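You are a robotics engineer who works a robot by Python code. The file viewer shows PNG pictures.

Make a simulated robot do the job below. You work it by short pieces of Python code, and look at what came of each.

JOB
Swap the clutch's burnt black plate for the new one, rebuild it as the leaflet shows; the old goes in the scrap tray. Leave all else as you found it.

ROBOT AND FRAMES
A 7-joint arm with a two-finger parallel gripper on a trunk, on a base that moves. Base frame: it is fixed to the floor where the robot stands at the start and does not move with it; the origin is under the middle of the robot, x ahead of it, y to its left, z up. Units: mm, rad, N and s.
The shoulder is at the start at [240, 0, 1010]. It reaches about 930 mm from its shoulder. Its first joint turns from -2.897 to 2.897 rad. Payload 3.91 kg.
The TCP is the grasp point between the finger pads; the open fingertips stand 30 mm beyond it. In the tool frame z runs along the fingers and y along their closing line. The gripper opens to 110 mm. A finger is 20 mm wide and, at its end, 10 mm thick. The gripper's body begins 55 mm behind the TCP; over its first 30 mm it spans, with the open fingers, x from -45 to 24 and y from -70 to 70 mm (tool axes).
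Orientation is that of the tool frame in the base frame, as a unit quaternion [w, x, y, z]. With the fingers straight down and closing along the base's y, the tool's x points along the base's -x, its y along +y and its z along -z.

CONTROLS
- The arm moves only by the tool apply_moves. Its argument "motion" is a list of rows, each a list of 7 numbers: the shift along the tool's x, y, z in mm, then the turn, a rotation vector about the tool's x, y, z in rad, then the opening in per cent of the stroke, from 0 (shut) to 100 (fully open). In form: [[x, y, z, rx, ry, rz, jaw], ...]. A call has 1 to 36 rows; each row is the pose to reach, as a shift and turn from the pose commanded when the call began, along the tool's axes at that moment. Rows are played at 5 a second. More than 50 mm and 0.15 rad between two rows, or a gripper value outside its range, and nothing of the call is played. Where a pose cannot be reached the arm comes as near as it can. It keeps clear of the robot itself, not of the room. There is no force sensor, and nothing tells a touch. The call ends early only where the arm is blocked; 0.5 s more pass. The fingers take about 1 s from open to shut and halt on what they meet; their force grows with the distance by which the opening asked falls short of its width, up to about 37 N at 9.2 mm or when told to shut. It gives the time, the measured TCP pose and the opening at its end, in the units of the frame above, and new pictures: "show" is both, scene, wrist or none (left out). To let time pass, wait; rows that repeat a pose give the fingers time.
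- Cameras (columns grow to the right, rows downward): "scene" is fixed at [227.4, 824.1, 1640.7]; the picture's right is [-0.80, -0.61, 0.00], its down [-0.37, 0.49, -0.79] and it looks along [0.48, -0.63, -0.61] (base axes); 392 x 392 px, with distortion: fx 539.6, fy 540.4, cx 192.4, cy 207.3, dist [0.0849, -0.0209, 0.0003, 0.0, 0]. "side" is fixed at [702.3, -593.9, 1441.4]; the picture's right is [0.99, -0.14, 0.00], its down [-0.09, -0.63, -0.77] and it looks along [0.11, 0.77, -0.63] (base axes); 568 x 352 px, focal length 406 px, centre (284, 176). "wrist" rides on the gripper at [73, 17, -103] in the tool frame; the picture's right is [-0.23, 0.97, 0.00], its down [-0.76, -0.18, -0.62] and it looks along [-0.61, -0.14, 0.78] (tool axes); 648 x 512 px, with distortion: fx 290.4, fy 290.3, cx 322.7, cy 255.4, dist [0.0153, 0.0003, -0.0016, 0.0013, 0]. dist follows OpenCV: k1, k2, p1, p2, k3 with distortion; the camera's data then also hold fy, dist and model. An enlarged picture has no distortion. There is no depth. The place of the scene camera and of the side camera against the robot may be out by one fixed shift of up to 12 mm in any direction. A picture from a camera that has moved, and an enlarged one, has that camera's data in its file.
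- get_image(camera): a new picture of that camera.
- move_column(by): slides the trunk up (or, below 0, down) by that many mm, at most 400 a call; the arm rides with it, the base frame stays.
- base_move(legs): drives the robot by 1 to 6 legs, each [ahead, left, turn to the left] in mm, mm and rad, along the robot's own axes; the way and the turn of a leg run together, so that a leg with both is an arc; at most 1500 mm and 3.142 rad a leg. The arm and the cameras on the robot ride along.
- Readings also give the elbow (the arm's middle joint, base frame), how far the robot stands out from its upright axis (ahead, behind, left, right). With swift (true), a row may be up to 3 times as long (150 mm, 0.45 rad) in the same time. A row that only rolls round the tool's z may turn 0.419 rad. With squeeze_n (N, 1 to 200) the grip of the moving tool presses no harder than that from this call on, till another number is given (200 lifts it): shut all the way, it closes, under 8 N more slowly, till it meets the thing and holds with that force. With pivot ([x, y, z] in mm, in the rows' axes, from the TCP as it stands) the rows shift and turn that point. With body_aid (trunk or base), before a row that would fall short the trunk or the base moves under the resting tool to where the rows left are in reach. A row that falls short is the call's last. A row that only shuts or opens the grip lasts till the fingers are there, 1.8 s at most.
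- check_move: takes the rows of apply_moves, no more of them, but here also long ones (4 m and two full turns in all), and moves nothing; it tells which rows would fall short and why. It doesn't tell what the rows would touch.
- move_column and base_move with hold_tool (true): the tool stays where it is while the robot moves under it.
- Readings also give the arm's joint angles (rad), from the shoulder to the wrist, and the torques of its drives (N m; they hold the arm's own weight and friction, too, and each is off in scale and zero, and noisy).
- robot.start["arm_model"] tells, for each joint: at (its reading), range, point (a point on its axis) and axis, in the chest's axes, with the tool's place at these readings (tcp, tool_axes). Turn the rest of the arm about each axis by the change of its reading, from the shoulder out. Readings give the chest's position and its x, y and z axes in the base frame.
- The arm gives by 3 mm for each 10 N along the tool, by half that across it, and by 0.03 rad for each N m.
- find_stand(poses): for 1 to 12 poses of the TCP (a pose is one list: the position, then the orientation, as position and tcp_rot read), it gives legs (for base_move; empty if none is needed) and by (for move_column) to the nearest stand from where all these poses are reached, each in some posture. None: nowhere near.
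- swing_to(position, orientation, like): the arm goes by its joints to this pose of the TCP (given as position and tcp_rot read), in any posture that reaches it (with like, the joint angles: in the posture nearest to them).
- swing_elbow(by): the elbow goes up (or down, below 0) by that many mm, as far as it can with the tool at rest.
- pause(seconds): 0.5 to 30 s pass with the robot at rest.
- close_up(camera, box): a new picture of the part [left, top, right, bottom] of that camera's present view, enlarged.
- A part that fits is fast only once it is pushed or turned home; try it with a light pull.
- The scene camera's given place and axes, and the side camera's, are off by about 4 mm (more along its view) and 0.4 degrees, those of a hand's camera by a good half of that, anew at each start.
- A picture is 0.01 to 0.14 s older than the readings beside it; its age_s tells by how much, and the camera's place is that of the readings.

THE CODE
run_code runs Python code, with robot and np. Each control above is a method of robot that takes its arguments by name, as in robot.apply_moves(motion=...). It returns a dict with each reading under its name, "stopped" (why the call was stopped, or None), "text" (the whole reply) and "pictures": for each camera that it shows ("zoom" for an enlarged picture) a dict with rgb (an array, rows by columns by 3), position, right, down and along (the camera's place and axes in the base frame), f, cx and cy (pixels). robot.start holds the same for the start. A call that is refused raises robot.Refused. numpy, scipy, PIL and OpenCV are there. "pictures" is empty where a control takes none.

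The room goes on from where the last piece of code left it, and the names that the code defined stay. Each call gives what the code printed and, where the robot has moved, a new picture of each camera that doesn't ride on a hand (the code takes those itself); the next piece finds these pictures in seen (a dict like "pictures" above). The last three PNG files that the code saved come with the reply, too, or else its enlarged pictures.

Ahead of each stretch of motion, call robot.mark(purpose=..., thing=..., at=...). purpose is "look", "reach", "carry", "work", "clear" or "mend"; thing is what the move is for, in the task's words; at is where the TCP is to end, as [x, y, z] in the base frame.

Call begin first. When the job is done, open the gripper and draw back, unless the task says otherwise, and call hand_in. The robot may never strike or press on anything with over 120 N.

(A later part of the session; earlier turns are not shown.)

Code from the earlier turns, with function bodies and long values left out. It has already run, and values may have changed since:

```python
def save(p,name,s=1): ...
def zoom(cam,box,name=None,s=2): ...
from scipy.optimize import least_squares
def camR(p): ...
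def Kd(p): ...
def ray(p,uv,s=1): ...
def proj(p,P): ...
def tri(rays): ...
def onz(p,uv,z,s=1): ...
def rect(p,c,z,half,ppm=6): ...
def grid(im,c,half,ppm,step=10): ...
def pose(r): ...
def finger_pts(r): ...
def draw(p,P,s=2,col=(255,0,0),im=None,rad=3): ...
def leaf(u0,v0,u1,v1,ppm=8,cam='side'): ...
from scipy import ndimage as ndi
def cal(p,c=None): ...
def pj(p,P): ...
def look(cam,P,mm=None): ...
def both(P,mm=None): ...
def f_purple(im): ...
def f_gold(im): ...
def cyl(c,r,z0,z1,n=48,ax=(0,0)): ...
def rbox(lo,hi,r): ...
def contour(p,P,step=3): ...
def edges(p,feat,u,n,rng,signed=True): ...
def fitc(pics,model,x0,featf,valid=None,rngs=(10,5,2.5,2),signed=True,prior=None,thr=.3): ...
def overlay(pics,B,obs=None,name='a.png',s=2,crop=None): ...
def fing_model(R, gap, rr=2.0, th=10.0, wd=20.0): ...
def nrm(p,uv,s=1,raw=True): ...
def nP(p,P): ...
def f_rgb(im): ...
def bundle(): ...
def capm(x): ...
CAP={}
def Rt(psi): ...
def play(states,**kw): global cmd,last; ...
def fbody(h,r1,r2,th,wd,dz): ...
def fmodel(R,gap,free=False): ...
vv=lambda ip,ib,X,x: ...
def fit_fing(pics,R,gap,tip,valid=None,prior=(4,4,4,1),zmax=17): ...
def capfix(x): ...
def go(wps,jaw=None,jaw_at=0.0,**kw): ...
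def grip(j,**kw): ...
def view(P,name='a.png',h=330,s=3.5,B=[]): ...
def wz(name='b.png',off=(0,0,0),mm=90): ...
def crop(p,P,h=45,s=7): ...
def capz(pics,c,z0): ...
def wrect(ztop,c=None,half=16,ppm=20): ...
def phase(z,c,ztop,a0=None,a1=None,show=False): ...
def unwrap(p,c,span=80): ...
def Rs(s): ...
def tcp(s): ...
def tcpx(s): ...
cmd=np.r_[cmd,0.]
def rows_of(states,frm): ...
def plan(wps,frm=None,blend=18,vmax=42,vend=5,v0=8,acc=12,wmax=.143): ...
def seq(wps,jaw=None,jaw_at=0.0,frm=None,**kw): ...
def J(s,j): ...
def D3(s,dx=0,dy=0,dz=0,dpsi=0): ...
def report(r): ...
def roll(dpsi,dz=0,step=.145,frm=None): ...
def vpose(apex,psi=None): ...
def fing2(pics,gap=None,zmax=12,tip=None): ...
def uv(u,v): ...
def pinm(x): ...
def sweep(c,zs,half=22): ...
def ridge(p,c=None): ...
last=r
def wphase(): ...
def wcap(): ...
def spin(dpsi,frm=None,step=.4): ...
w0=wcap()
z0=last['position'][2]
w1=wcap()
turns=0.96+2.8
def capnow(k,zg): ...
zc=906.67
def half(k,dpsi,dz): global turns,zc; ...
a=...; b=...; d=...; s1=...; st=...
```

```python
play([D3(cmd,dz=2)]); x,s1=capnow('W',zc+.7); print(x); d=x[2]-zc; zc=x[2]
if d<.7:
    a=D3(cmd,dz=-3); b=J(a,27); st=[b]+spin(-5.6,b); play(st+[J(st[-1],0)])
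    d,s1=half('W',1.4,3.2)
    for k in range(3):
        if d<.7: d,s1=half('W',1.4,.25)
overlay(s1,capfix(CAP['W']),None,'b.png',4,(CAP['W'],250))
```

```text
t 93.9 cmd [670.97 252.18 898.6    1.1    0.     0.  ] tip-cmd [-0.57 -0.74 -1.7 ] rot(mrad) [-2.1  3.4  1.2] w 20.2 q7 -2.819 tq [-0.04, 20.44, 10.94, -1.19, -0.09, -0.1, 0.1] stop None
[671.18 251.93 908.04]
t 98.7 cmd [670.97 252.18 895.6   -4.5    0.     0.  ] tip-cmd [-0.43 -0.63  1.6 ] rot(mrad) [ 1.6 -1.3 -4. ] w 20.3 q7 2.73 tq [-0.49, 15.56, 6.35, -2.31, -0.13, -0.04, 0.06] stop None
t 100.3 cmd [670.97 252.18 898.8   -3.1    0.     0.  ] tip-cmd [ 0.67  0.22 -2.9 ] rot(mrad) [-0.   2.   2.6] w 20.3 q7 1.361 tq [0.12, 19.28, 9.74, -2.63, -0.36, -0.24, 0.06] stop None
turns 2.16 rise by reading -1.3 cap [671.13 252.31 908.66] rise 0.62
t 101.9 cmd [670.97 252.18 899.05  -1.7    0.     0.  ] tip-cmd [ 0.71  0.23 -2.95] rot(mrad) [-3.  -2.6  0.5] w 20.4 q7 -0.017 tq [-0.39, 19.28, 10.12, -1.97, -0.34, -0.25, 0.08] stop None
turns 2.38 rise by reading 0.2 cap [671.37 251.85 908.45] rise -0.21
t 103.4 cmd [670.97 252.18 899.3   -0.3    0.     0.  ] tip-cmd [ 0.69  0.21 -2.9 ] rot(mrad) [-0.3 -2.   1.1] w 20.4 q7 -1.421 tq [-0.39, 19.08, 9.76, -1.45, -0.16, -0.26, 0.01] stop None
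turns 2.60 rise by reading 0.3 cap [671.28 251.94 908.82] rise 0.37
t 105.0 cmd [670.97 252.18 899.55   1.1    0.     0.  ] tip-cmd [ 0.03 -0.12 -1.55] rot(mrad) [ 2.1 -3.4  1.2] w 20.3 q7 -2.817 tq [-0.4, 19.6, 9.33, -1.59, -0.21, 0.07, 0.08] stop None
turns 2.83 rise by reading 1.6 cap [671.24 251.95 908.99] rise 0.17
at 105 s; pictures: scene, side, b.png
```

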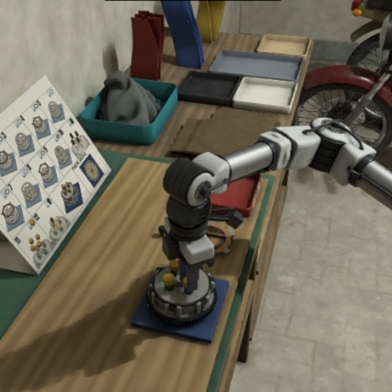

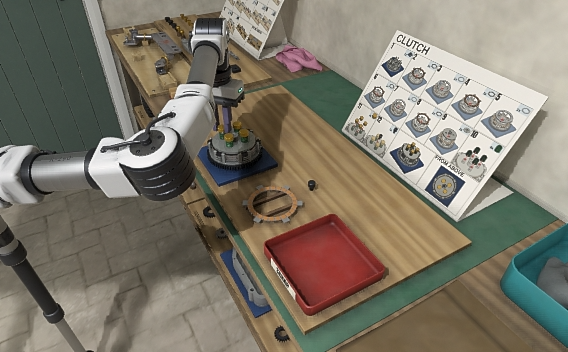

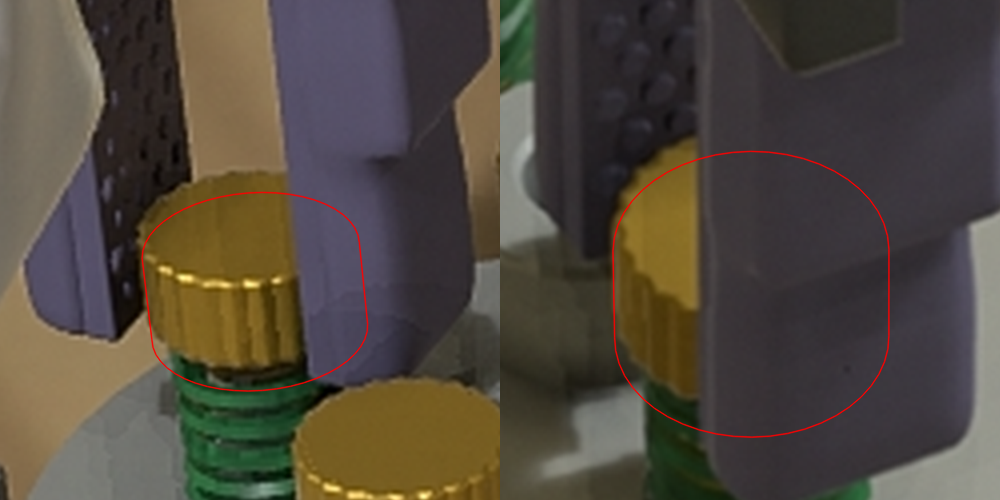

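```python
def stroke(k):
    a=D3(cmd,dz=-3.2); b=J(a,27); st=[b]+spin(-5.6,b); play(st+[J(st[-1],0)])
    d,s1=half(k,1.4,3.4)
    for i in range(3):
        if d<.85: d,s1=half(k,1.4,.25)
    return d,s1
d,s1=stroke('W')
overlay(s1,capfix(CAP['W']),None,'b.png',4,(CAP['W'],250))
```

```text
t 109.3 cmd [670.97 252.18 896.35  -4.5    0.     0.  ] tip-cmd [-0.18  1.55  0.75] rot(mrad) [-2.5 -3.1 -2.5] w 20.5 q7 2.735 tq [-0.39, 16.98, 6.94, -1.96, -0.01, -0.01, 0.08] stop None
t 110.9 cmd [670.97 252.18 899.75  -3.1    0.     0.  ] tip-cmd [-0.31  1.48 -2.35] rot(mrad) [ 2.  -2.   4.6] w 20.5 q7 1.363 tq [-0.17, 19.69, 11.2, -2.42, -0.37, -0.43, 0.03] stop None
turns 3.05 rise by reading 0.3 cap [670.77 252.84 910.36] rise 1.37
at 111 s; pictures: scene, side, b.png
```

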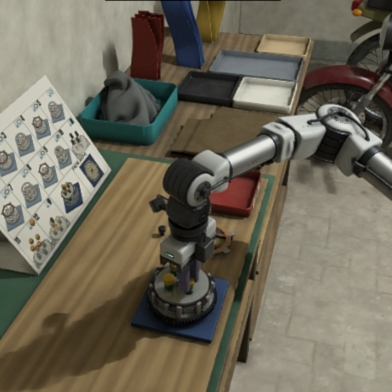

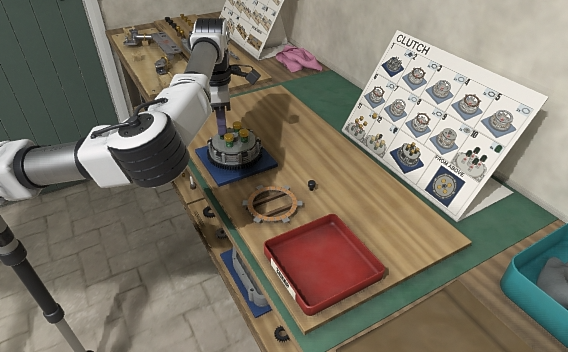

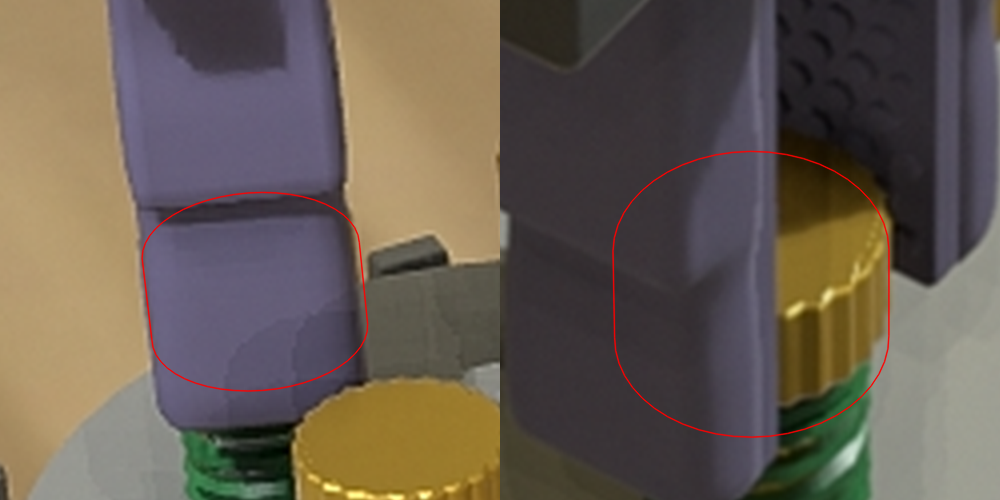

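```python
def capnow(k,zg):
    pics=both(CAP[k]); c=CAP[k]
    msk=[ndi.binary_dilation(ndi.gaussian_filter(f_purple(p['rgb']),1)>.06,iterations=3) for p in pics]
    def v(ip,ib,X,x):
        u=np.round(pj(pics[ip],X)).astype(int); H,W=msk[ip].shape
        return ~msk[ip][np.clip(u[:,1],0,H-1),np.clip(u[:,0],0,W-1)]
    x,obs,e=fitc(pics,capfix,[c[0],c[1],zg],f_rgb,v,rngs=(5,3,2,1.5),signed=False,thr=.2,prior=[.02,.02,3])
    return x,pics
zc=capnow('W',909.2)[0][2]; print(zc); d=0
for i in range(3):
    if d<.85: d,s1=half('W',1.4,.25)
overlay(s1,capfix(CAP['W']),None,'b.png',4,(CAP['W'],250))
```

```text
909.3113319034812
t 112.5 cmd [670.97 252.18 900.    -1.7    0.     0.  ] tip-cmd [-0.15  1.23 -2.4 ] rot(mrad) [ 0.2  2.8 -0.8] w 20.5 q7 -0.021 tq [-0.31, 20.2, 10.8, -2.36, -0.25, -0.44, 0.02] stop None
turns 3.27 rise by reading 0.2 cap [671.37 251.97 909.35] rise 0.03
t 114.1 cmd [670.97 252.18 900.25  -0.3    0.     0.  ] tip-cmd [-0.79  0.4  -3.15] rot(mrad) [-4.   0.6 -0.9] w 20.5 q7 -1.424 tq [-0.49, 19.7, 10.69, -2.12, -0.18, -0.15, 0.04] stop None
turns 3.50 rise by reading -0.5 cap [671.37 251.98 909.71] rise 0.36
t 115.6 cmd [670.97 252.18 900.5    1.1    0.     0.  ] tip-cmd [-0.81  0.62 -3.1 ] rot(mrad) [-3.4 -2.1  0.2] w 20.5 q7 -2.819 tq [-0.23, 20.54, 11.47, -2.43, -0.55, -0.2, 0.05] stop None
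turns 3.72 rise by reading 0.3 cap [671.37 251.98 909.79] rise 0.08
at 116 s; pictures: scene, side, b.png
```

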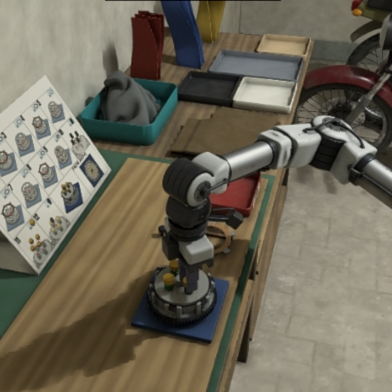

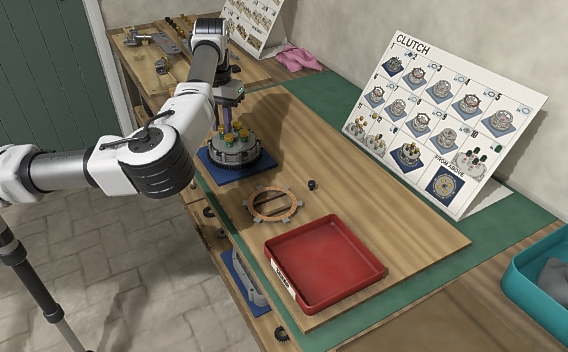

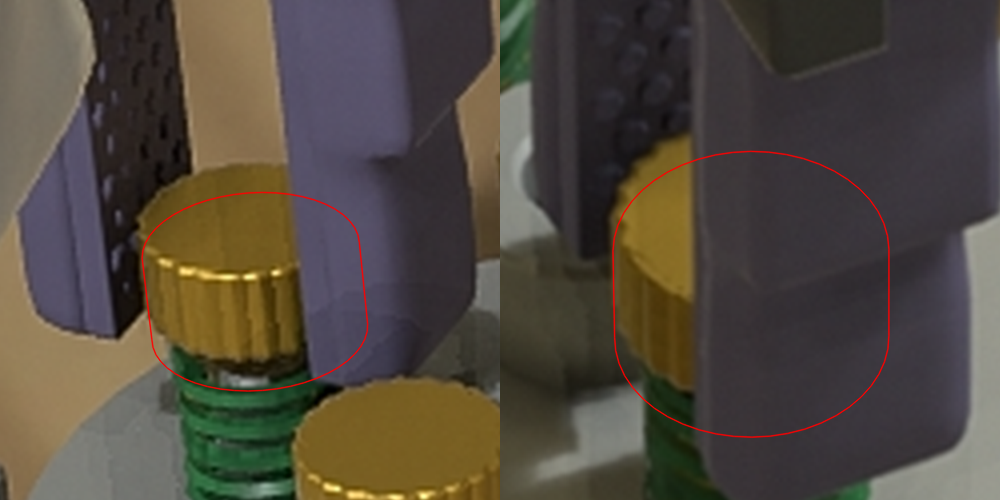

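```python
for n in range(2):
    d,s1=stroke('W')
    if d>=.85: break
overlay(s1,capfix(CAP['W']),None,'b.png',4,(CAP['W'],250))
```

```text
t 119.8 cmd [670.97 252.18 897.3   -4.5    0.     0.  ] tip-cmd [-1.09  0.62 -0.3 ] rot(mrad) [ 3.1 -2.5 -4. ] w 20.2 q7 2.728 tq [-0.45, 16.69, 7.28, -1.69, 0.19, 0.15, 0.06] stop None
t 121.4 cmd [670.97 252.18 900.7   -3.1    0.     0.  ] tip-cmd [-1.07  0.52 -3.4 ] rot(mrad) [ 0.   0.  -1.4] w 20.2 q7 1.365 tq [-0.22, 20.38, 11.48, -2.39, 0.07, 0.17, 0.01] stop None
turns 3.94 rise by reading 0.3 cap [671.37 251.98 910.  ] rise 0.21
t 123.0 cmd [670.97 252.18 900.95  -1.7    0.     0.  ] tip-cmd [-0.2  -0.2  -0.15] rot(mrad) [-4.   4.5  3.4] w 20.2 q7 -0.021 tq [-0.6, 18.16, 7.48, -0.96, 0.07, 0.07, 0.06] stop None
turns 4.16 rise by reading 3.5 cap [671.37 251.97 913.09] rise 3.09
at 123 s; pictures: scene, side, b.png
```

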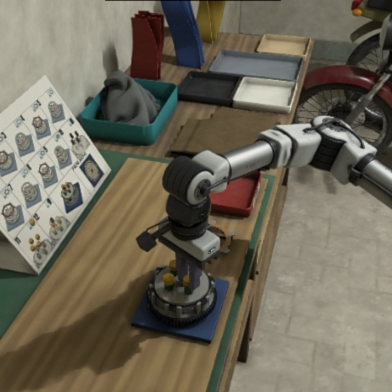

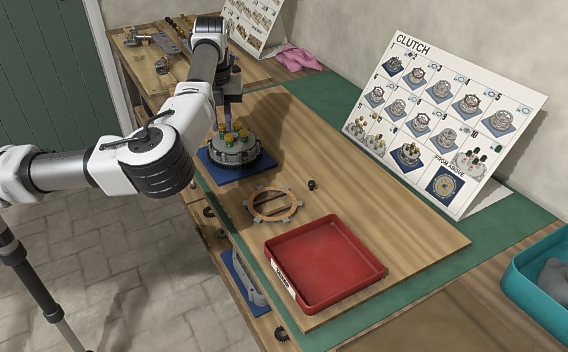

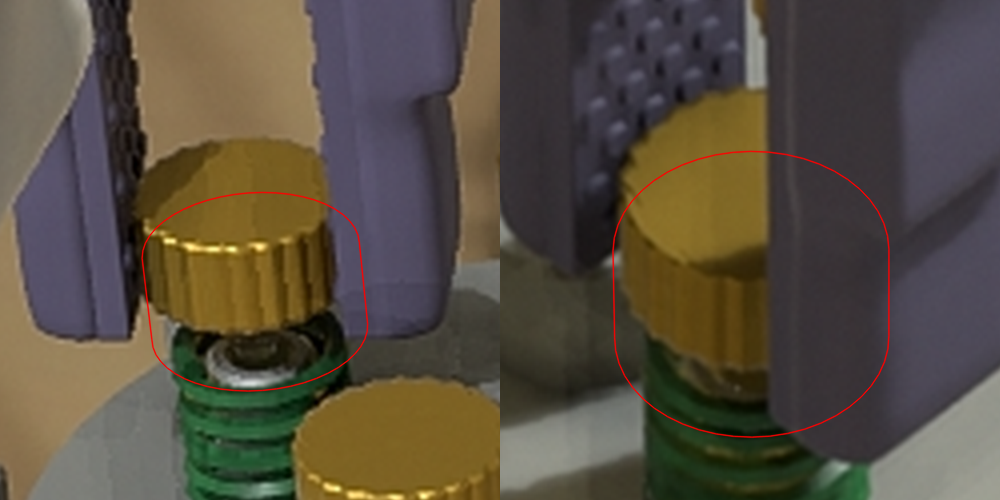

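```python
PARK={'W':uv(140,120),'N':uv(20,120),'E':uv(60,120),'S':uv(100,120)}
PSP=-1.5
st=seq([[*cmd[:2],945,cmd[3]],[*uv(70,70),940,-1.6],[*PARK['W'],880,PSP],[*PARK['W'],830,PSP]],blend=[18,40,25],v0=6,acc=10)
print(len(st),robot.check_move(motion=rows_of(st,cmd))['text'])
robot.mark(purpose='carry',thing='first gold spring screw, to a free spot on the board',at=tcp(st[-1]))
play(st)
pp=both(np.r_[PARK['W'],830]); x,obs,B=fing2(pp); xf=x
xc,obs,e=capz(pp,x,x[2]+12.4); print(xc,e)
overlay(pp,capfix(xc)+[cyl(xc,3,-19,-10)],None,'a.png',4.5,(xc-[0,0,10],300))
z=wz(mm=60)
```

```text
13 every row is in reach
t 125.9 cmd [859.85 154.64 830.    -1.5    0.     0.  ] tip-cmd [-1.64  0.67 -0.6 ] rot(mrad) [-2.9  2.7 -0.1] w 20.2 q7 -0.817 tq [0.33, 22.72, 6.71, 0.46, 0.0, -0.13, 0.02] stop None
fingers [859.08 155.52 831.57   0.4 ] off [-0.78  0.88  1.57] e 0.19
[859.53 155.01 843.14] 0.34969867675082056
at 126 s; pictures: scene, side, a.png, b.png
```

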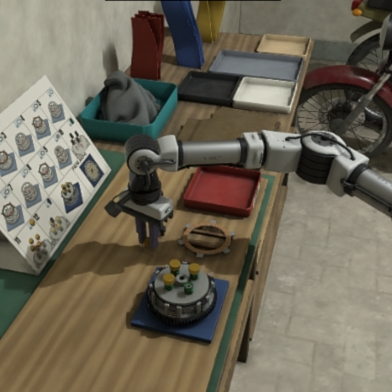

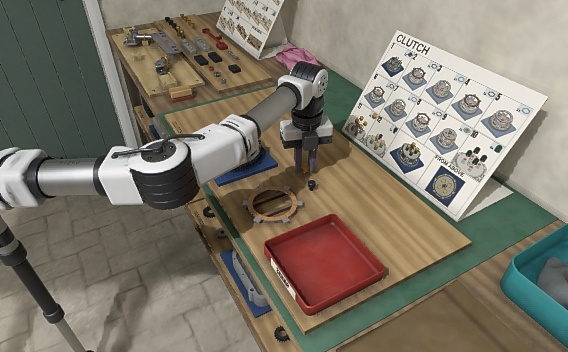

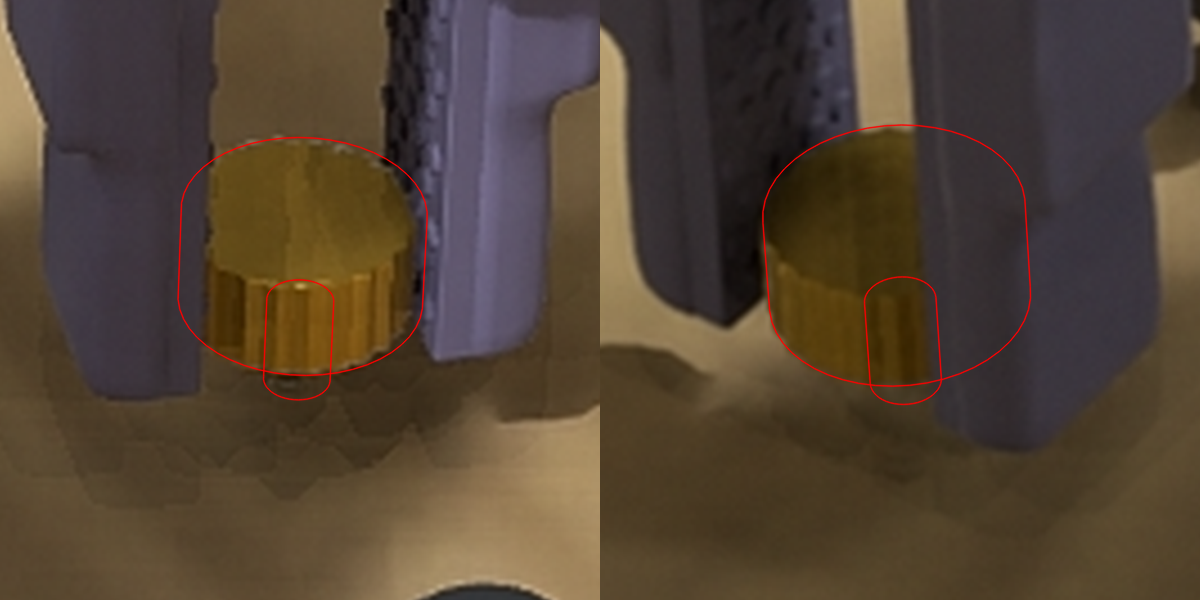

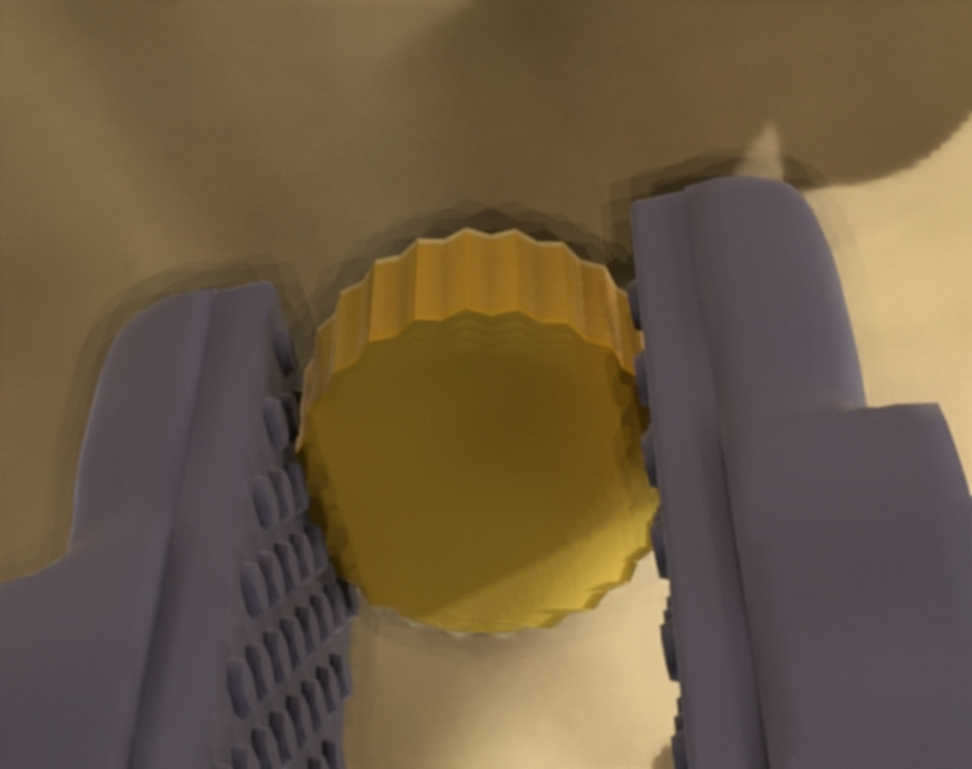

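```python
t=D3(cmd,dz=-9.6); robot.mark(purpose='carry',thing='first gold spring screw, set down',at=tcp(t))
play(seq([t[:4]],vend=1.5,v0=4,acc=3))
pp=both(np.r_[PARK['W'],825]); x,obs,B=fing2(pp)
xc,obs,e=capz(pp,x,x[2]+11.6); print(xc,e)
overlay(pp,[],None,'a.png',4.5,(xc-[0,0,10],300))
```

```text
t 126.9 cmd [859.85 154.64 820.4   -1.5    0.     0.  ] tip-cmd [-1.1  -0.28  0.4 ] rot(mrad) [-1.5  1.4 -0.1] w 20.2 q7 -0.815 tq [-0.69, 21.16, 6.07, -0.28, 0.03, 0.11, 0.08] stop None
fingers [858.98 155.61 822.42   0.31] off [-0.88  0.97  2.02] e 0.22
[859.02 155.55 834.13] 0.2935031485423448
at 127 s; pictures: scene, side, a.png
```

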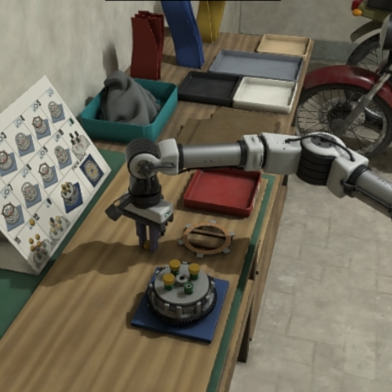

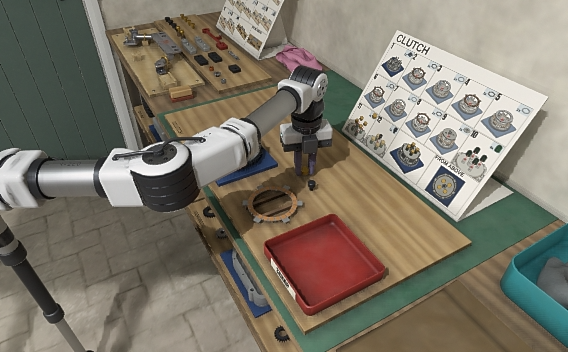

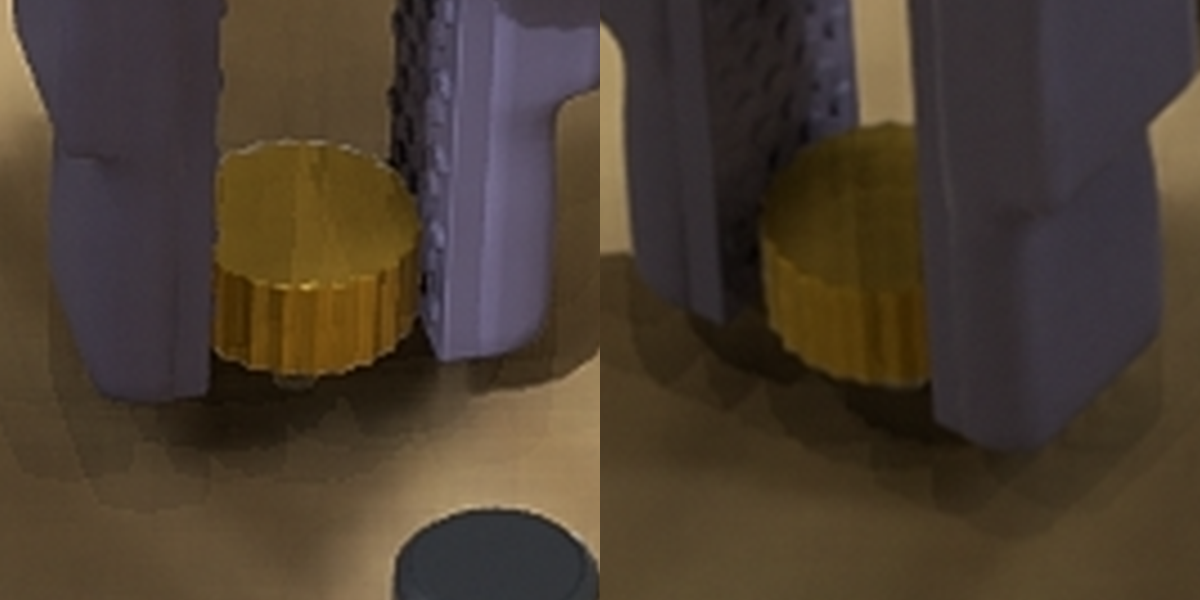

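```python
robot.mark(purpose='clear',thing='first gold spring screw',at=tcp(cmd))
play([J(cmd,27)])
pp=both(np.r_[PARK['W'],825])
xc,obs,e=capz(pp,xc,834); print(xc,e)
overlay(pp,capfix(xc),None,'a.png',4.5,(xc-[0,0,10],300)); z=wz(mm=60)
```

```text
t 127.7 cmd [859.85 154.64 820.4   -1.5   27.     0.  ] tip-cmd [-1.2   0.52 -0.7 ] rot(mrad) [-1.5  1.4 -0.1] w 27.2 q7 -0.815 tq [-0.61, 22.49, 6.82, -0.34, -0.01, 0.03, 0.06] stop None
[858.92 155.51 834.13] 0.2206401298165901
at 128 s; pictures: scene, side, a.png, b.png
```

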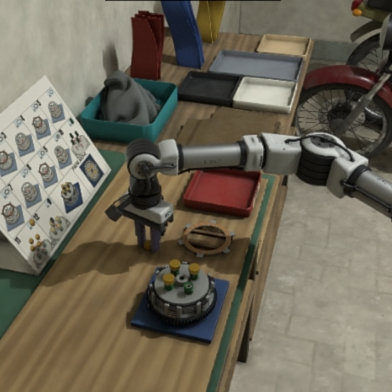

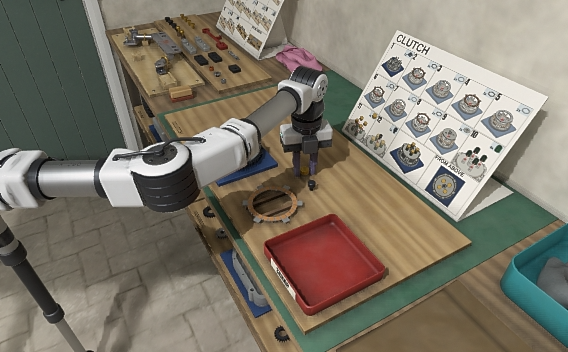

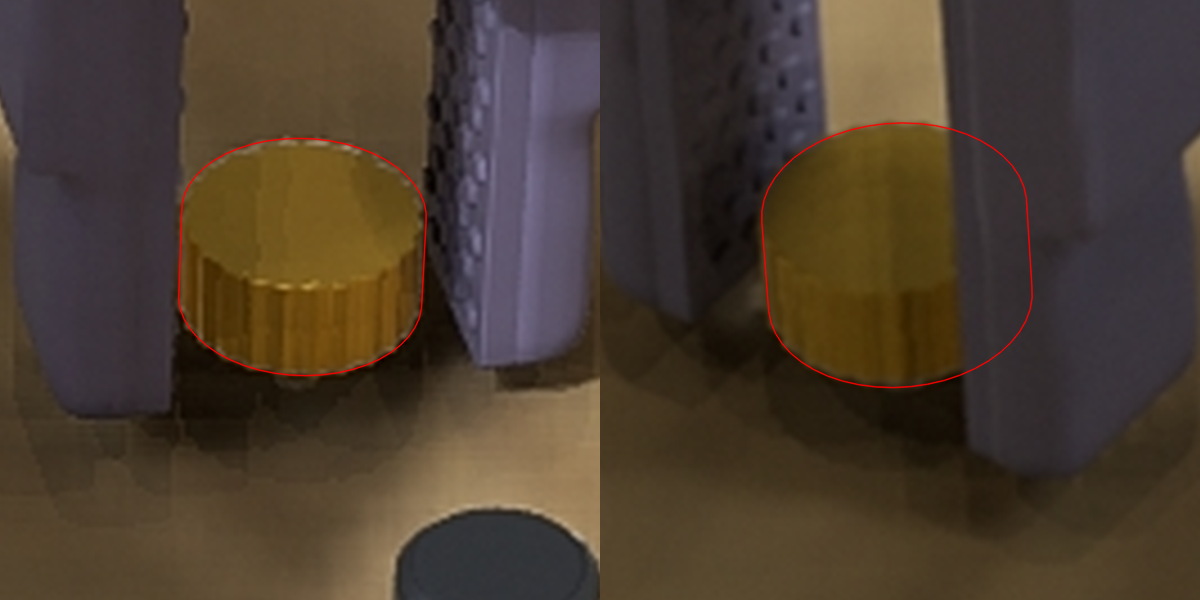

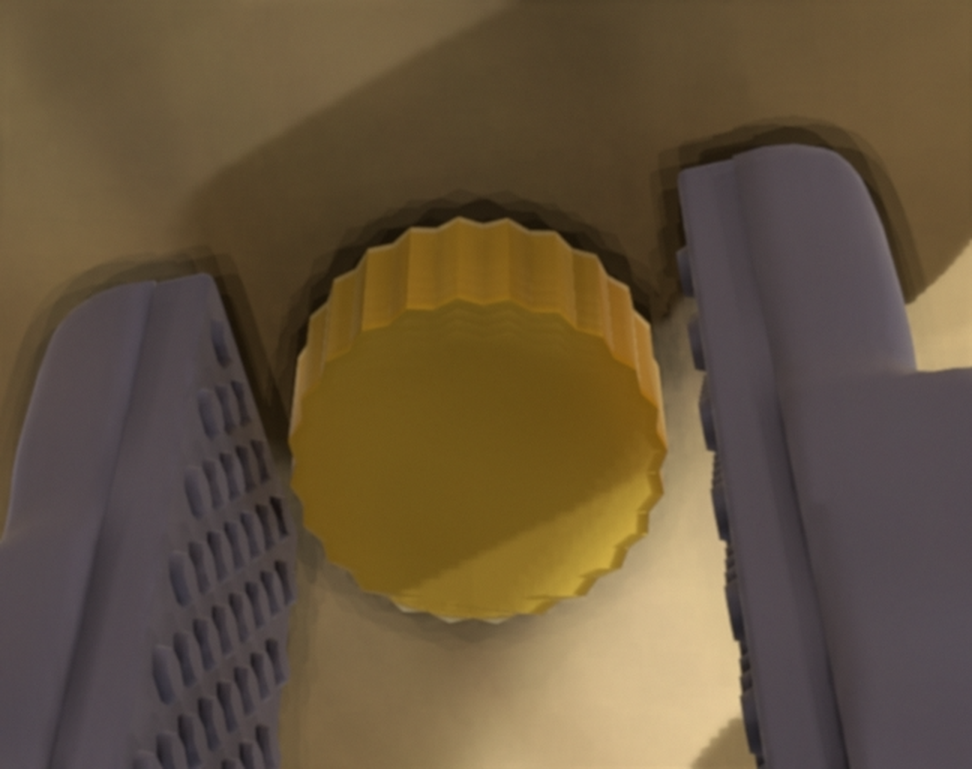

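```python
STAND={'W':xc.copy()}; ZB=816.1
def wphase(im):
    g=ndi.gaussian_filter((im[...,0].astype(float)-im[...,1])/(im.astype(float).mean(2)+20),1.2)
    xs=np.arange(255,400); ys=[]
    for x_ in xs:
        c=np.diff(g[225:370,x_]); i=int(np.argmax(c)); i=min(max(i,1),len(c)-2)
        ys.append(225+i+.5*(c[i-1]-c[i+1])/(c[i-1]-2*c[i]+c[i+1]-1e-9))
    ys=np.array(ys); A=np.arcsin((xs-324)/133.)
    M=np.stack([np.cos(24*A),np.sin(24*A),A*0+1,A,A*A],1)
    k=least_squares(lambda k:M@k-ys,np.linalg.lstsq(M,ys,rcond=None)[0],loss='cauchy',f_scale=1).x
    return np.degrees(np.arctan2(-k[1],-k[0]))/24,np.hypot(k[0],k[1])
def approach(k,psi,z=893.8,jaw=28):
    t=[CAP[k][0]-.2,CAP[k][1]+.1,z,psi]; p0=cmd[3]
    st=seq([[*cmd[:2],cmd[2]+45,p0],[*(cmd[:2]*.6+.4*np.array(t[:2])),945,p0+(psi-p0)*.4],[*t[:2],935,psi],t],blend=[25,40,14],vend=4)
    robot.mark(purpose='reach',thing='next gold spring screw',at=tcp(t))
    play(st+[J(st[-1],0)])
def loosen(n=4,rate=.0055):
    robot.mark(purpose='work',thing='break the gold spring screw loose',at=tcp(cmd))
    im=wcap(); ph=wphase(im); ims=[im]; print('phase',ph)
    for i in range(n):
        play([D3(cmd,dpsi=rate*(j+1)) for j in range(27)])
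        im=wcap(); p2=wphase(im); ims.append(im); slip=(p2[0]-ph[0]+3)%15-3; ph=p2
        print('phase',p2,'slip %.1f of %.1f deg'%(slip,np.degrees(rate*27)))
        if abs(slip)<1.2: break
    save(np.hstack([w_[200:420,200:450] for w_ in ims]),'a.png',1.1)
    return abs(slip)<1.2
print(wphase(w0),wphase(w1))
approach('E',-4.4); psi_start=cmd[3]
print([l for l in last['text'].split('\n') if 'allow' in l or 'elbow' in l])
loosen()
pp=both(STAND['W']); overlay(pp,capfix(STAND['W']),None,'b.png',2.5,(STAND['W'],200))
```

```text
(np.float64(-6.941713623164925), np.float64(2.193074004899416)) (np.float64(-7.004181978837676), np.float64(2.181515090511728))
t 134.0 cmd [722.23 230.03 893.8   -4.4    0.     0.  ] tip-cmd [ 0.7  -0.05 -0.1 ] rot(mrad) [-0.7 -4.4 -4.2] w 20.5 q7 2.487 tq [-0.26, 18.32, 6.72, -1.39, 0.41, 0.43, 0.04] stop None
['elbow: [565.4, -97.9, 1131.2]', "joints allow a turn about the tool's z of: [0.524, -5.411]"]
phase (np.float64(7.046737159509848), np.float64(2.109787380763009))
t 139.6 cmd [722.23 230.03 893.8   -4.25   0.     0.  ] tip-cmd [ 0.67  0.11 -0.1 ] rot(mrad) [-2.1 -3.4 -7.3] w 20.5 q7 2.346 tq [-0.3, 18.07, 7.51, -1.93, -0.04, 0.23, -0.08] stop None
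phase (np.float64(0.07207426195413418), np.float64(2.2259928914258085)) slip 8.0 of 8.5 deg
t 145.2 cmd [722.23 230.03 893.8   -4.1    0.     0.  ] tip-cmd [ 0.52  0.25 -0.1 ] rot(mrad) [-0.9 -1.8 -6.2] w 20.2 q7 2.197 tq [0.91, 18.0, 7.55, -2.43, -0.34, 0.3, -0.1] stop None
phase (np.float64(-6.585300723621393), np.float64(2.3349540525178463)) slip 8.3 of 8.5 deg
t 150.6 cmd [722.23 230.03 893.8   -3.95   0.     0.  ] tip-cmd [ 0.67  0.07 -0.1 ] rot(mrad) [  0.    0.  -16.8] w 20.2 q7 2.061 tq [-0.69, 17.65, 7.67, -1.87, -0.11, 0.17, -0.36] stop None
phase (np.float64(-1.0813535958849043), np.float64(2.208084377703719)) slip 5.5 of 8.5 deg
t 156.2 cmd [722.23 230.03 893.8   -3.81   0.     0.  ] tip-cmd [ 0.57  0.07 -0.1 ] rot(mrad) [  0.    0.  -14.5] w 20.3 q7 1.915 tq [-0.31, 17.86, 7.85, -1.02, 0.02, -0.03, -0.29] stop None
phase (np.float64(1.174804497476654), np.float64(2.144372808887898)) slip 2.3 of 8.5 deg
at 156 s; pictures: scene, side, a.png, b.png
```

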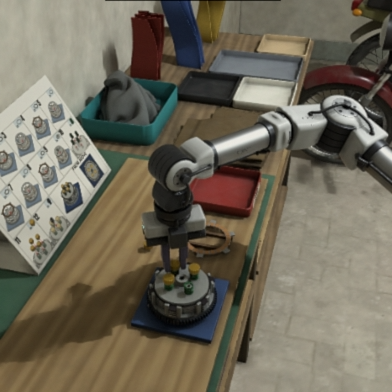

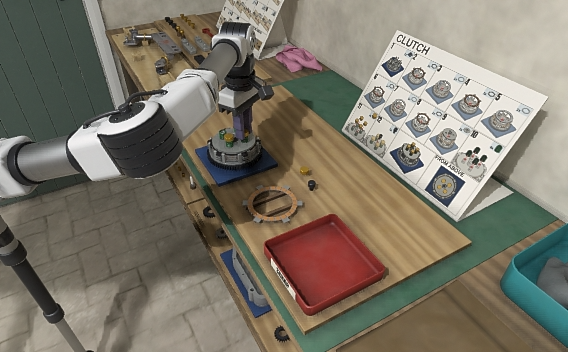

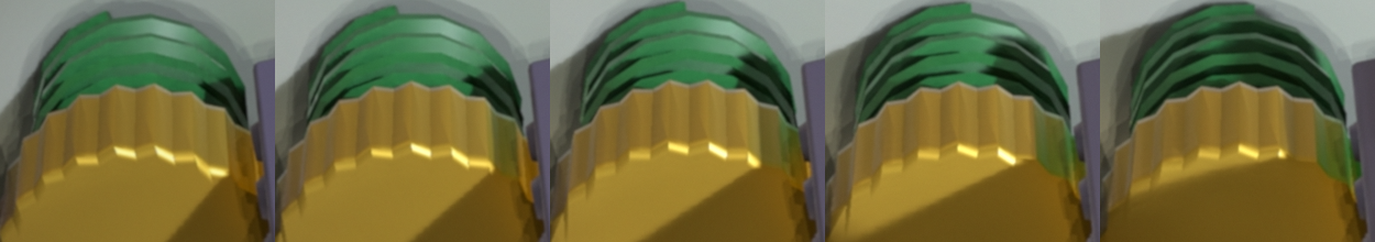

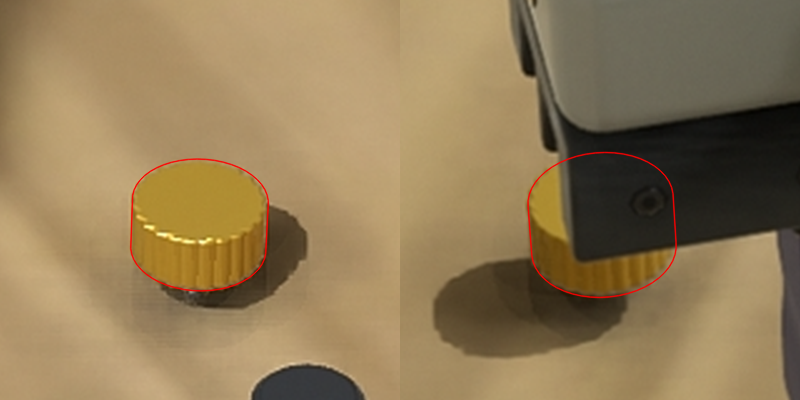

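```python
print(loosen(3,.007))
```

```text
phase (np.float64(1.1502148173939477), np.float64(2.1606406253044046))
t 162.0 cmd [722.23 230.03 893.8   -3.62   0.     0.  ] tip-cmd [ 0.55  0.08 -0.1 ] rot(mrad) [  3.4  -2.9 -11.6] w 20.3 q7 1.724 tq [-0.56, 17.78, 7.68, -1.65, -0.13, 0.05, -0.21] stop None
phase (np.float64(4.864049935213757), np.float64(2.1242359748289408)) slip 3.7 of 10.8 deg
t 167.5 cmd [722.23 230.03 893.8   -3.43   0.     0.  ] tip-cmd [0.48 0.09 0.  ] rot(mrad) [  4.   -0.6 -10.7] w 20.3 q7 1.541 tq [-0.46, 17.77, 7.37, -1.65, -0.08, 0.05, -0.16] stop None
phase (np.float64(4.9650877386643275), np.float64(2.1680701382733383)) slip 0.1 of 10.8 deg
True
at 168 s; pictures: scene, side, a.png
```

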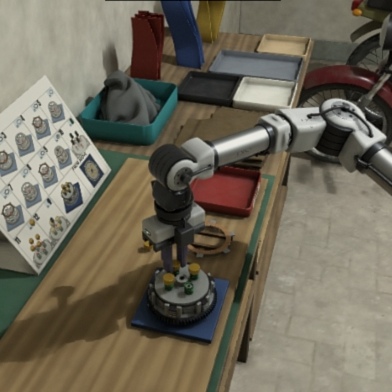

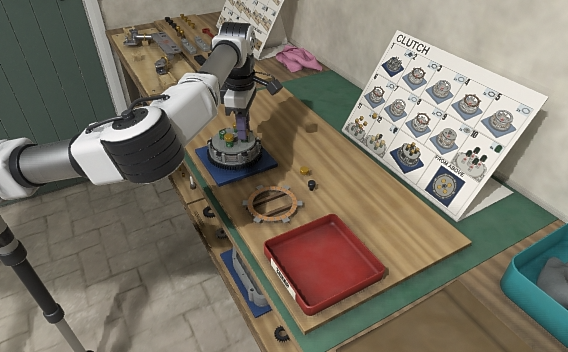

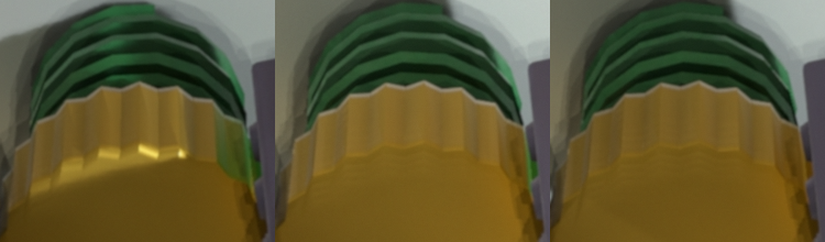

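```python
def unscrew(k,done,total=26.3):
    robot.mark(purpose='work',thing='unscrew the gold spring screw',at=tcp(D3(cmd,dz=6)))
    q7=last['joint angles'][6]; hi=cmd[3]+q7+2.87; lo=cmd[3]-(2.8-q7)
    first=hi-cmd[3]; rem=total-done-first; n=int(np.ceil(rem/(hi-lo))); L=rem/n; print('lo,hi',lo,hi,'strokes',n,L)
    pre=[D3(cmd,dpsi=d) for d in(.04,.12,.26)]
    play(pre+spin(first-.26,pre[-1])); done+=first
    for i in range(n):
        b=J(D3(cmd,dz=.8),27); st=[b]+spin(-L,b); st.append(J(st[-1],0))
        if i<n-1:
            play(st); play(spin(L)); done+=L
            x,s1=capnow(k,906.2+done/6.283-.1); print('turns %.2f'%(done/6.283),'head z',round(x[2],2))
        else:
            play(st); a=D3(cmd,dz=3.0); play([a]+spin(L,a)); done+=L
            x,s1=capnow(k,906.2+done/6.283+1); print('turns %.2f'%(done/6.283),'head z',round(x[2],2))
    overlay(s1,capfix(x),None,'b.png',4,(CAP[k],250)); return x
x=unscrew('E',.48)
```

```text
lo,hi -4.686999999999999 0.9830000000000001 strokes 4 5.35225
t 170.9 cmd [722.23 230.03 893.8    0.98   0.     0.  ] tip-cmd [0.62 0.9  0.7 ] rot(mrad) [ 0.9 -1.8 -2. ] w 20.3 q7 -2.85 tq [-0.34, 16.69, 6.67, 0.03, 0.02, 0.03, 0.0] stop None
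t 175.6 cmd [722.23 230.03 894.6   -4.37   0.     0.  ] tip-cmd [0.07 1.57 0.  ] rot(mrad) [0.  0.  2.3] w 19.9 q7 2.443 tq [-0.61, 18.0, 7.32, -2.05, 0.07, 0.06, 0.04] stop None
t 179.0 cmd [722.23 230.03 894.6    0.98   0.     0.  ] tip-cmd [0.16 0.91 2.2 ] rot(mrad) [4.5 0.1 5.2] w 19.9 q7 -2.857 tq [-0.72, 17.13, 6.43, -0.33, 0.2, 0.12, -0.01] stop None
turns 1.63 head z 907.82
t 183.6 cmd [722.23 230.03 895.4   -4.37   0.     0.  ] tip-cmd [-1.17  0.83 -0.3 ] rot(mrad) [-1.6  1.2 -4.9] w 20.0 q7 2.452 tq [0.1, 18.35, 6.87, -2.23, -0.04, 0.22, 0.02] stop None
t 187.1 cmd [722.23 230.03 895.4    0.98   0.     0.  ] tip-cmd [1.27 0.23 0.9 ] rot(mrad) [ 1.9 -3.5  4.2] w 19.9 q7 -2.855 tq [-0.28, 17.42, 6.43, 0.59, 0.43, 0.56, -0.02] stop None
turns 2.48 head z 908.67
t 191.6 cmd [722.23 230.03 896.2   -4.37   0.     0.  ] tip-cmd [-0.27  0.2  -0.2 ] rot(mrad) [ 1.  -5.6  0.6] w 20.4 q7 2.449 tq [-0.56, 18.24, 7.27, -1.92, 0.08, 0.04, -0.01] stop None
t 195.0 cmd [722.23 230.03 896.2    0.98   0.     0.  ] tip-cmd [-0.13  0.53  0.4 ] rot(mrad) [ 1.9 -3.5  4.2] w 20.3 q7 -2.852 tq [-1.53, 18.1, 6.57, 0.98, 0.92, 0.24, 0.05] stop None
turns 3.33 head z 909.51
t 199.8 cmd [722.23 230.03 897.    -4.37   0.     0.  ] tip-cmd [-0.08 -0.99 -1.2 ] rot(mrad) [1.2 1.6 0.6] w 20.4 q7 2.449 tq [-0.26, 18.32, 6.96, -2.36, -0.11, -0.02, 0.06] stop None
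t 203.6 cmd [722.23 230.03 900.     0.98   0.     0.  ] tip-cmd [-0.11  0.86  0.3 ] rot(mrad) [ 2.7 -0.8  0.7] w 20.4 q7 -2.857 tq [-0.37, 17.49, 7.37, -0.65, -0.05, 0.01, -0.01] stop None
turns 4.19 head z 913.93
at 204 s; pictures: scene, side, b.png
```

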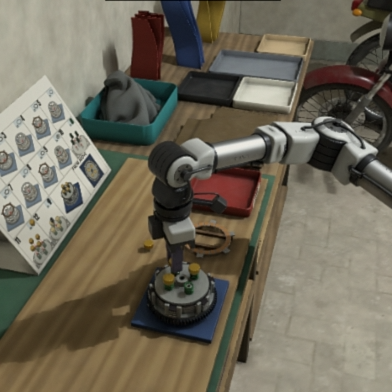

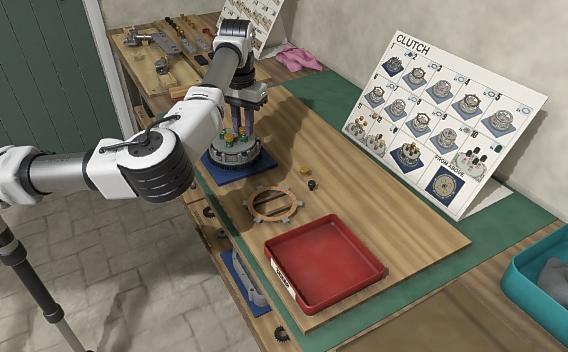

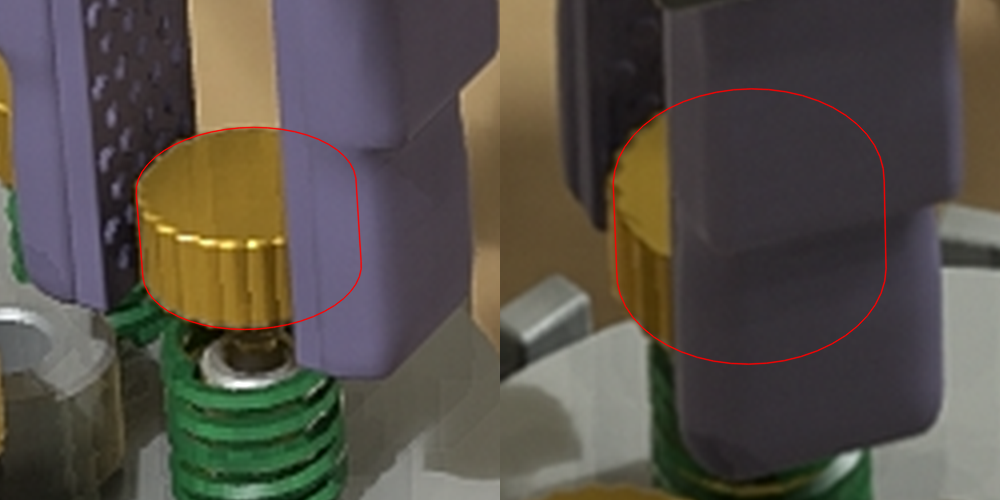

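```python
PARK={'W':uv(140,120),'E':uv(98,120),'N':uv(56,120),'S':uv(14,120)}
def park_screw(k,xcap):
    pp=both(CAP[k]); xf,obs,B=fing2(pp); h=xcap[2]-xf[2]; print('head top over tips',h)
    zt=834.13-h-2.0; p0=cmd[3]; ps=-1.35; P=PARK[k]
    st=seq([[*cmd[:2],cmd[2]+42,p0-.15],[*(cmd[:2]*.45+P*.55),945,p0+(ps-p0)*.55],[*P,885,ps],[*P,zt,ps]],blend=[16,40,25],v0=6,acc=10,vend=1.5)
    robot.mark(purpose='carry',thing='gold spring screw, to the row on the board',at=tcp(st[-1]))
    play(st)
    pp=both(np.r_[P,825]); xf,obs,B=fing2(pp); xc,obs,e=capz(pp,xf,xf[2]+h); print('head',xc,e)
    overlay(pp,capfix(xc),None,'a.png',4.5,(xc-[0,0,10],300)); return xc
xc=park_screw('E',x)
```

```text
fingers [722.18 230.37 900.74   0.35] off [-0.06  0.34  0.74] e 0.25
head top over tips 13.191732262942878
t 208.6 cmd [844.46 193.72 818.94  -1.35   0.     0.  ] tip-cmd [-0.91  0.22  1.46] rot(mrad) [1.2 1.6 3. ] w 20.4 q7 -0.897 tq [0.19, 21.15, 5.92, -0.4, -0.09, 0.04, 0.1] stop None
fingers [844.24 193.54 821.26   0.62] off [-0.22 -0.18  2.32] e 0.20
head [844.27 192.93 834.22] 0.24366340138139417
at 209 s; pictures: scene, side, a.png
```

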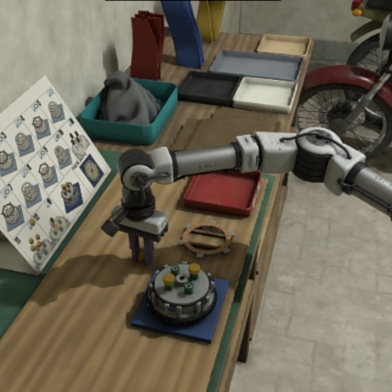

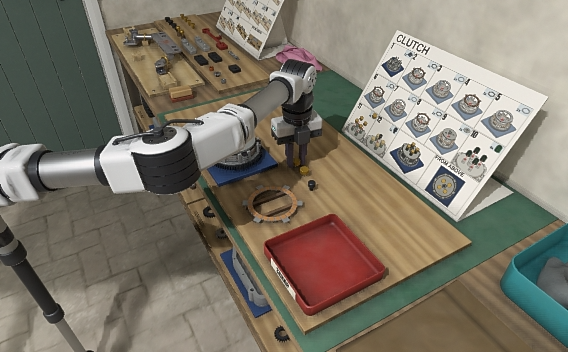

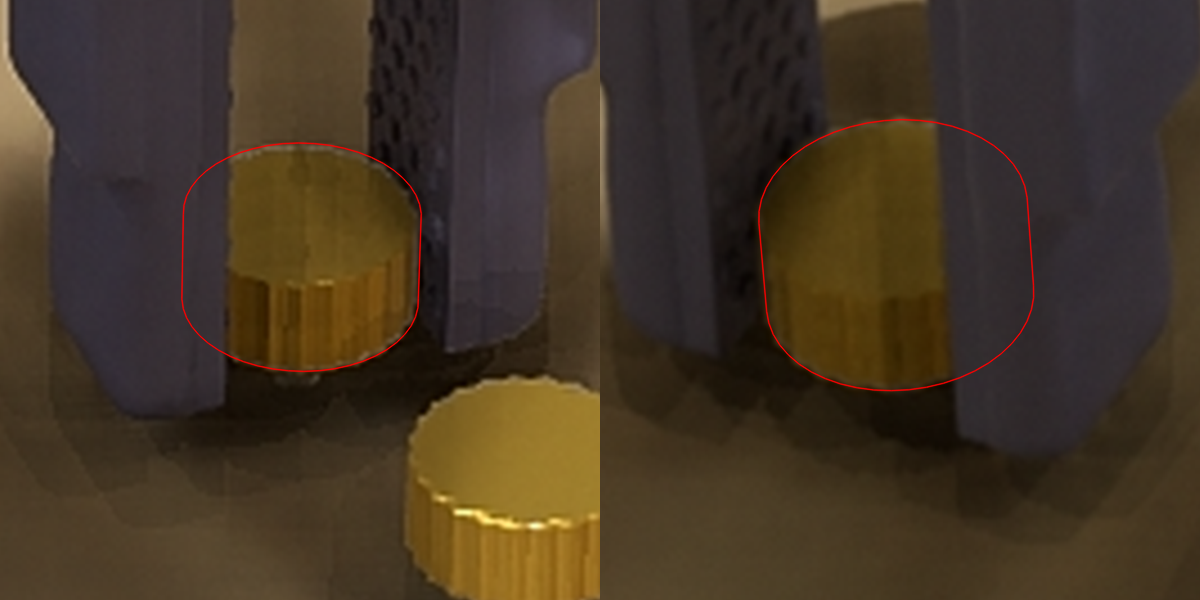

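```python
def release_screw(k,xc):
    robot.mark(purpose='clear',thing='gold spring screw',at=tcp(D3(cmd,dz=40)))
    play([J(cmd,27)])
    pp=both(xc); x,obs,e=capz(pp,xc,834.1); print('stands',x,e); STAND[k]=x
    overlay(pp,capfix(x),None,'c.png',3,(x,200))
    assert e<.45 and np.linalg.norm(x-xc)<1.2
release_screw('E',xc)
approach('N',-4.565)
def loosen(n=4,rate=.0075):
    robot.mark(purpose='work',thing='break the gold spring screw loose',at=tcp(cmd))
    im=wcap(); ph=wphase(im); ims=[im]; print('phase',ph); done=0
    for i in range(n):
        play([D3(cmd,dpsi=rate*(j+1)) for j in range(20)])
        im=wcap(); p2=wphase(im); ims.append(im); slip=(p2[0]-ph[0]+3)%15-3; ph=p2; done+=rate*20-np.radians(slip)
        print('slip %.1f of %.1f deg'%(slip,np.degrees(rate*20)),'done %.1f'%np.degrees(done))
        if abs(slip)<1.0: break
    save(np.hstack([w_[200:420,200:450] for w_ in ims]),'a.png',.9)
    return abs(slip)<1.0,done
ok,done=loosen(7); print(ok,done)
```

```text
t 209.3 cmd [844.46 193.72 818.94  -1.35  27.     0.  ] tip-cmd [-0.91 -0.68  0.26] rot(mrad) [1.3 1.6 1.8] w 27.3 q7 -0.895 tq [-0.41, 22.04, 6.77, -0.53, -0.01, 0.0, 0.01] stop None
stands [844.37 192.92 834.19] 0.2871394229968629
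t 216.0 cmd [707.99 266.51 893.8   -4.57   0.     0.  ] tip-cmd [-0.26  2.04  0.4 ] rot(mrad) [ 1.5 -1.3 -4.5] w 19.9 q7 2.71 tq [-0.76, 18.28, 7.12, -1.82, 0.33, 0.23, 0.03] stop None
phase (np.float64(-3.65193105674817), np.float64(2.222250064822082))
t 220.3 cmd [707.99 266.51 893.8   -4.42   0.     0.  ] tip-cmd [-0.54  0.43 -0.4 ] rot(mrad) [  1.2   1.6 -13.6] w 20.3 q7 2.569 tq [-0.59, 17.22, 6.61, -1.76, -0.07, 0.12, -0.22] stop None
slip 6.1 of 8.6 deg done 2.5
t 224.3 cmd [707.99 266.51 893.8   -4.26   0.     0.  ] tip-cmd [-0.38  0.16 -0.5 ] rot(mrad) [  2.3  -3.8 -14.3] w 20.4 q7 2.428 tq [-0.49, 17.33, 7.09, -1.68, -0.09, 0.16, -0.23] stop None
slip 7.2 of 8.6 deg done 3.9
t 228.6 cmd [707.99 266.51 893.8   -4.11   0.     0.  ] tip-cmd [-0.37  0.15 -0.4 ] rot(mrad) [ 1.8 -0.9 -3.1] w 20.6 q7 2.269 tq [-0.8, 17.94, 7.53, -2.28, -0.11, 0.05, -0.13] stop None
slip 9.3 of 8.6 deg done 3.2
t 232.6 cmd [707.99 266.51 893.8   -3.96   0.     0.  ] tip-cmd [0.23 0.15 0.2 ] rot(mrad) [  1.8  -0.8 -17.1] w 20.1 q7 2.133 tq [-1.03, 18.66, 7.68, -0.12, 0.71, 0.37, -0.22] stop None
slip 8.2 of 8.6 deg done 3.6
t 236.8 cmd [707.99 266.51 893.8   -3.81   0.     0.  ] tip-cmd [-0.05  0.51  0.2 ] rot(mrad) [  0.7   1.9 -18.2] w 20.3 q7 1.988 tq [-0.97, 18.08, 7.63, -2.09, -0.01, 0.2, -0.34] stop None
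slip 4.6 of 8.6 deg done 7.5
t 241.0 cmd [707.99 266.51 893.8   -3.66   0.     0.  ] tip-cmd [0.21 0.29 0.2 ] rot(mrad) [  0.    0.  -15.1] w 20.6 q7 1.836 tq [-0.62, 18.12, 7.82, -1.86, -0.12, 0.08, -0.27] stop None
slip 3.8 of 8.6 deg done 12.3
t 245.2 cmd [707.99 266.51 893.8   -3.51   0.     0.  ] tip-cmd [0.02 0.39 0.2 ] rot(mrad) [ -3.6   2.7 -15.1] w 20.6 q7 1.689 tq [-0.54, 18.11, 7.77, -1.72, -0.06, 0.05, -0.19] stop None
slip 3.1 of 8.6 deg done 17.9
False 0.3121915629650027
at 245 s; pictures: scene, side, c.png, a.png
```

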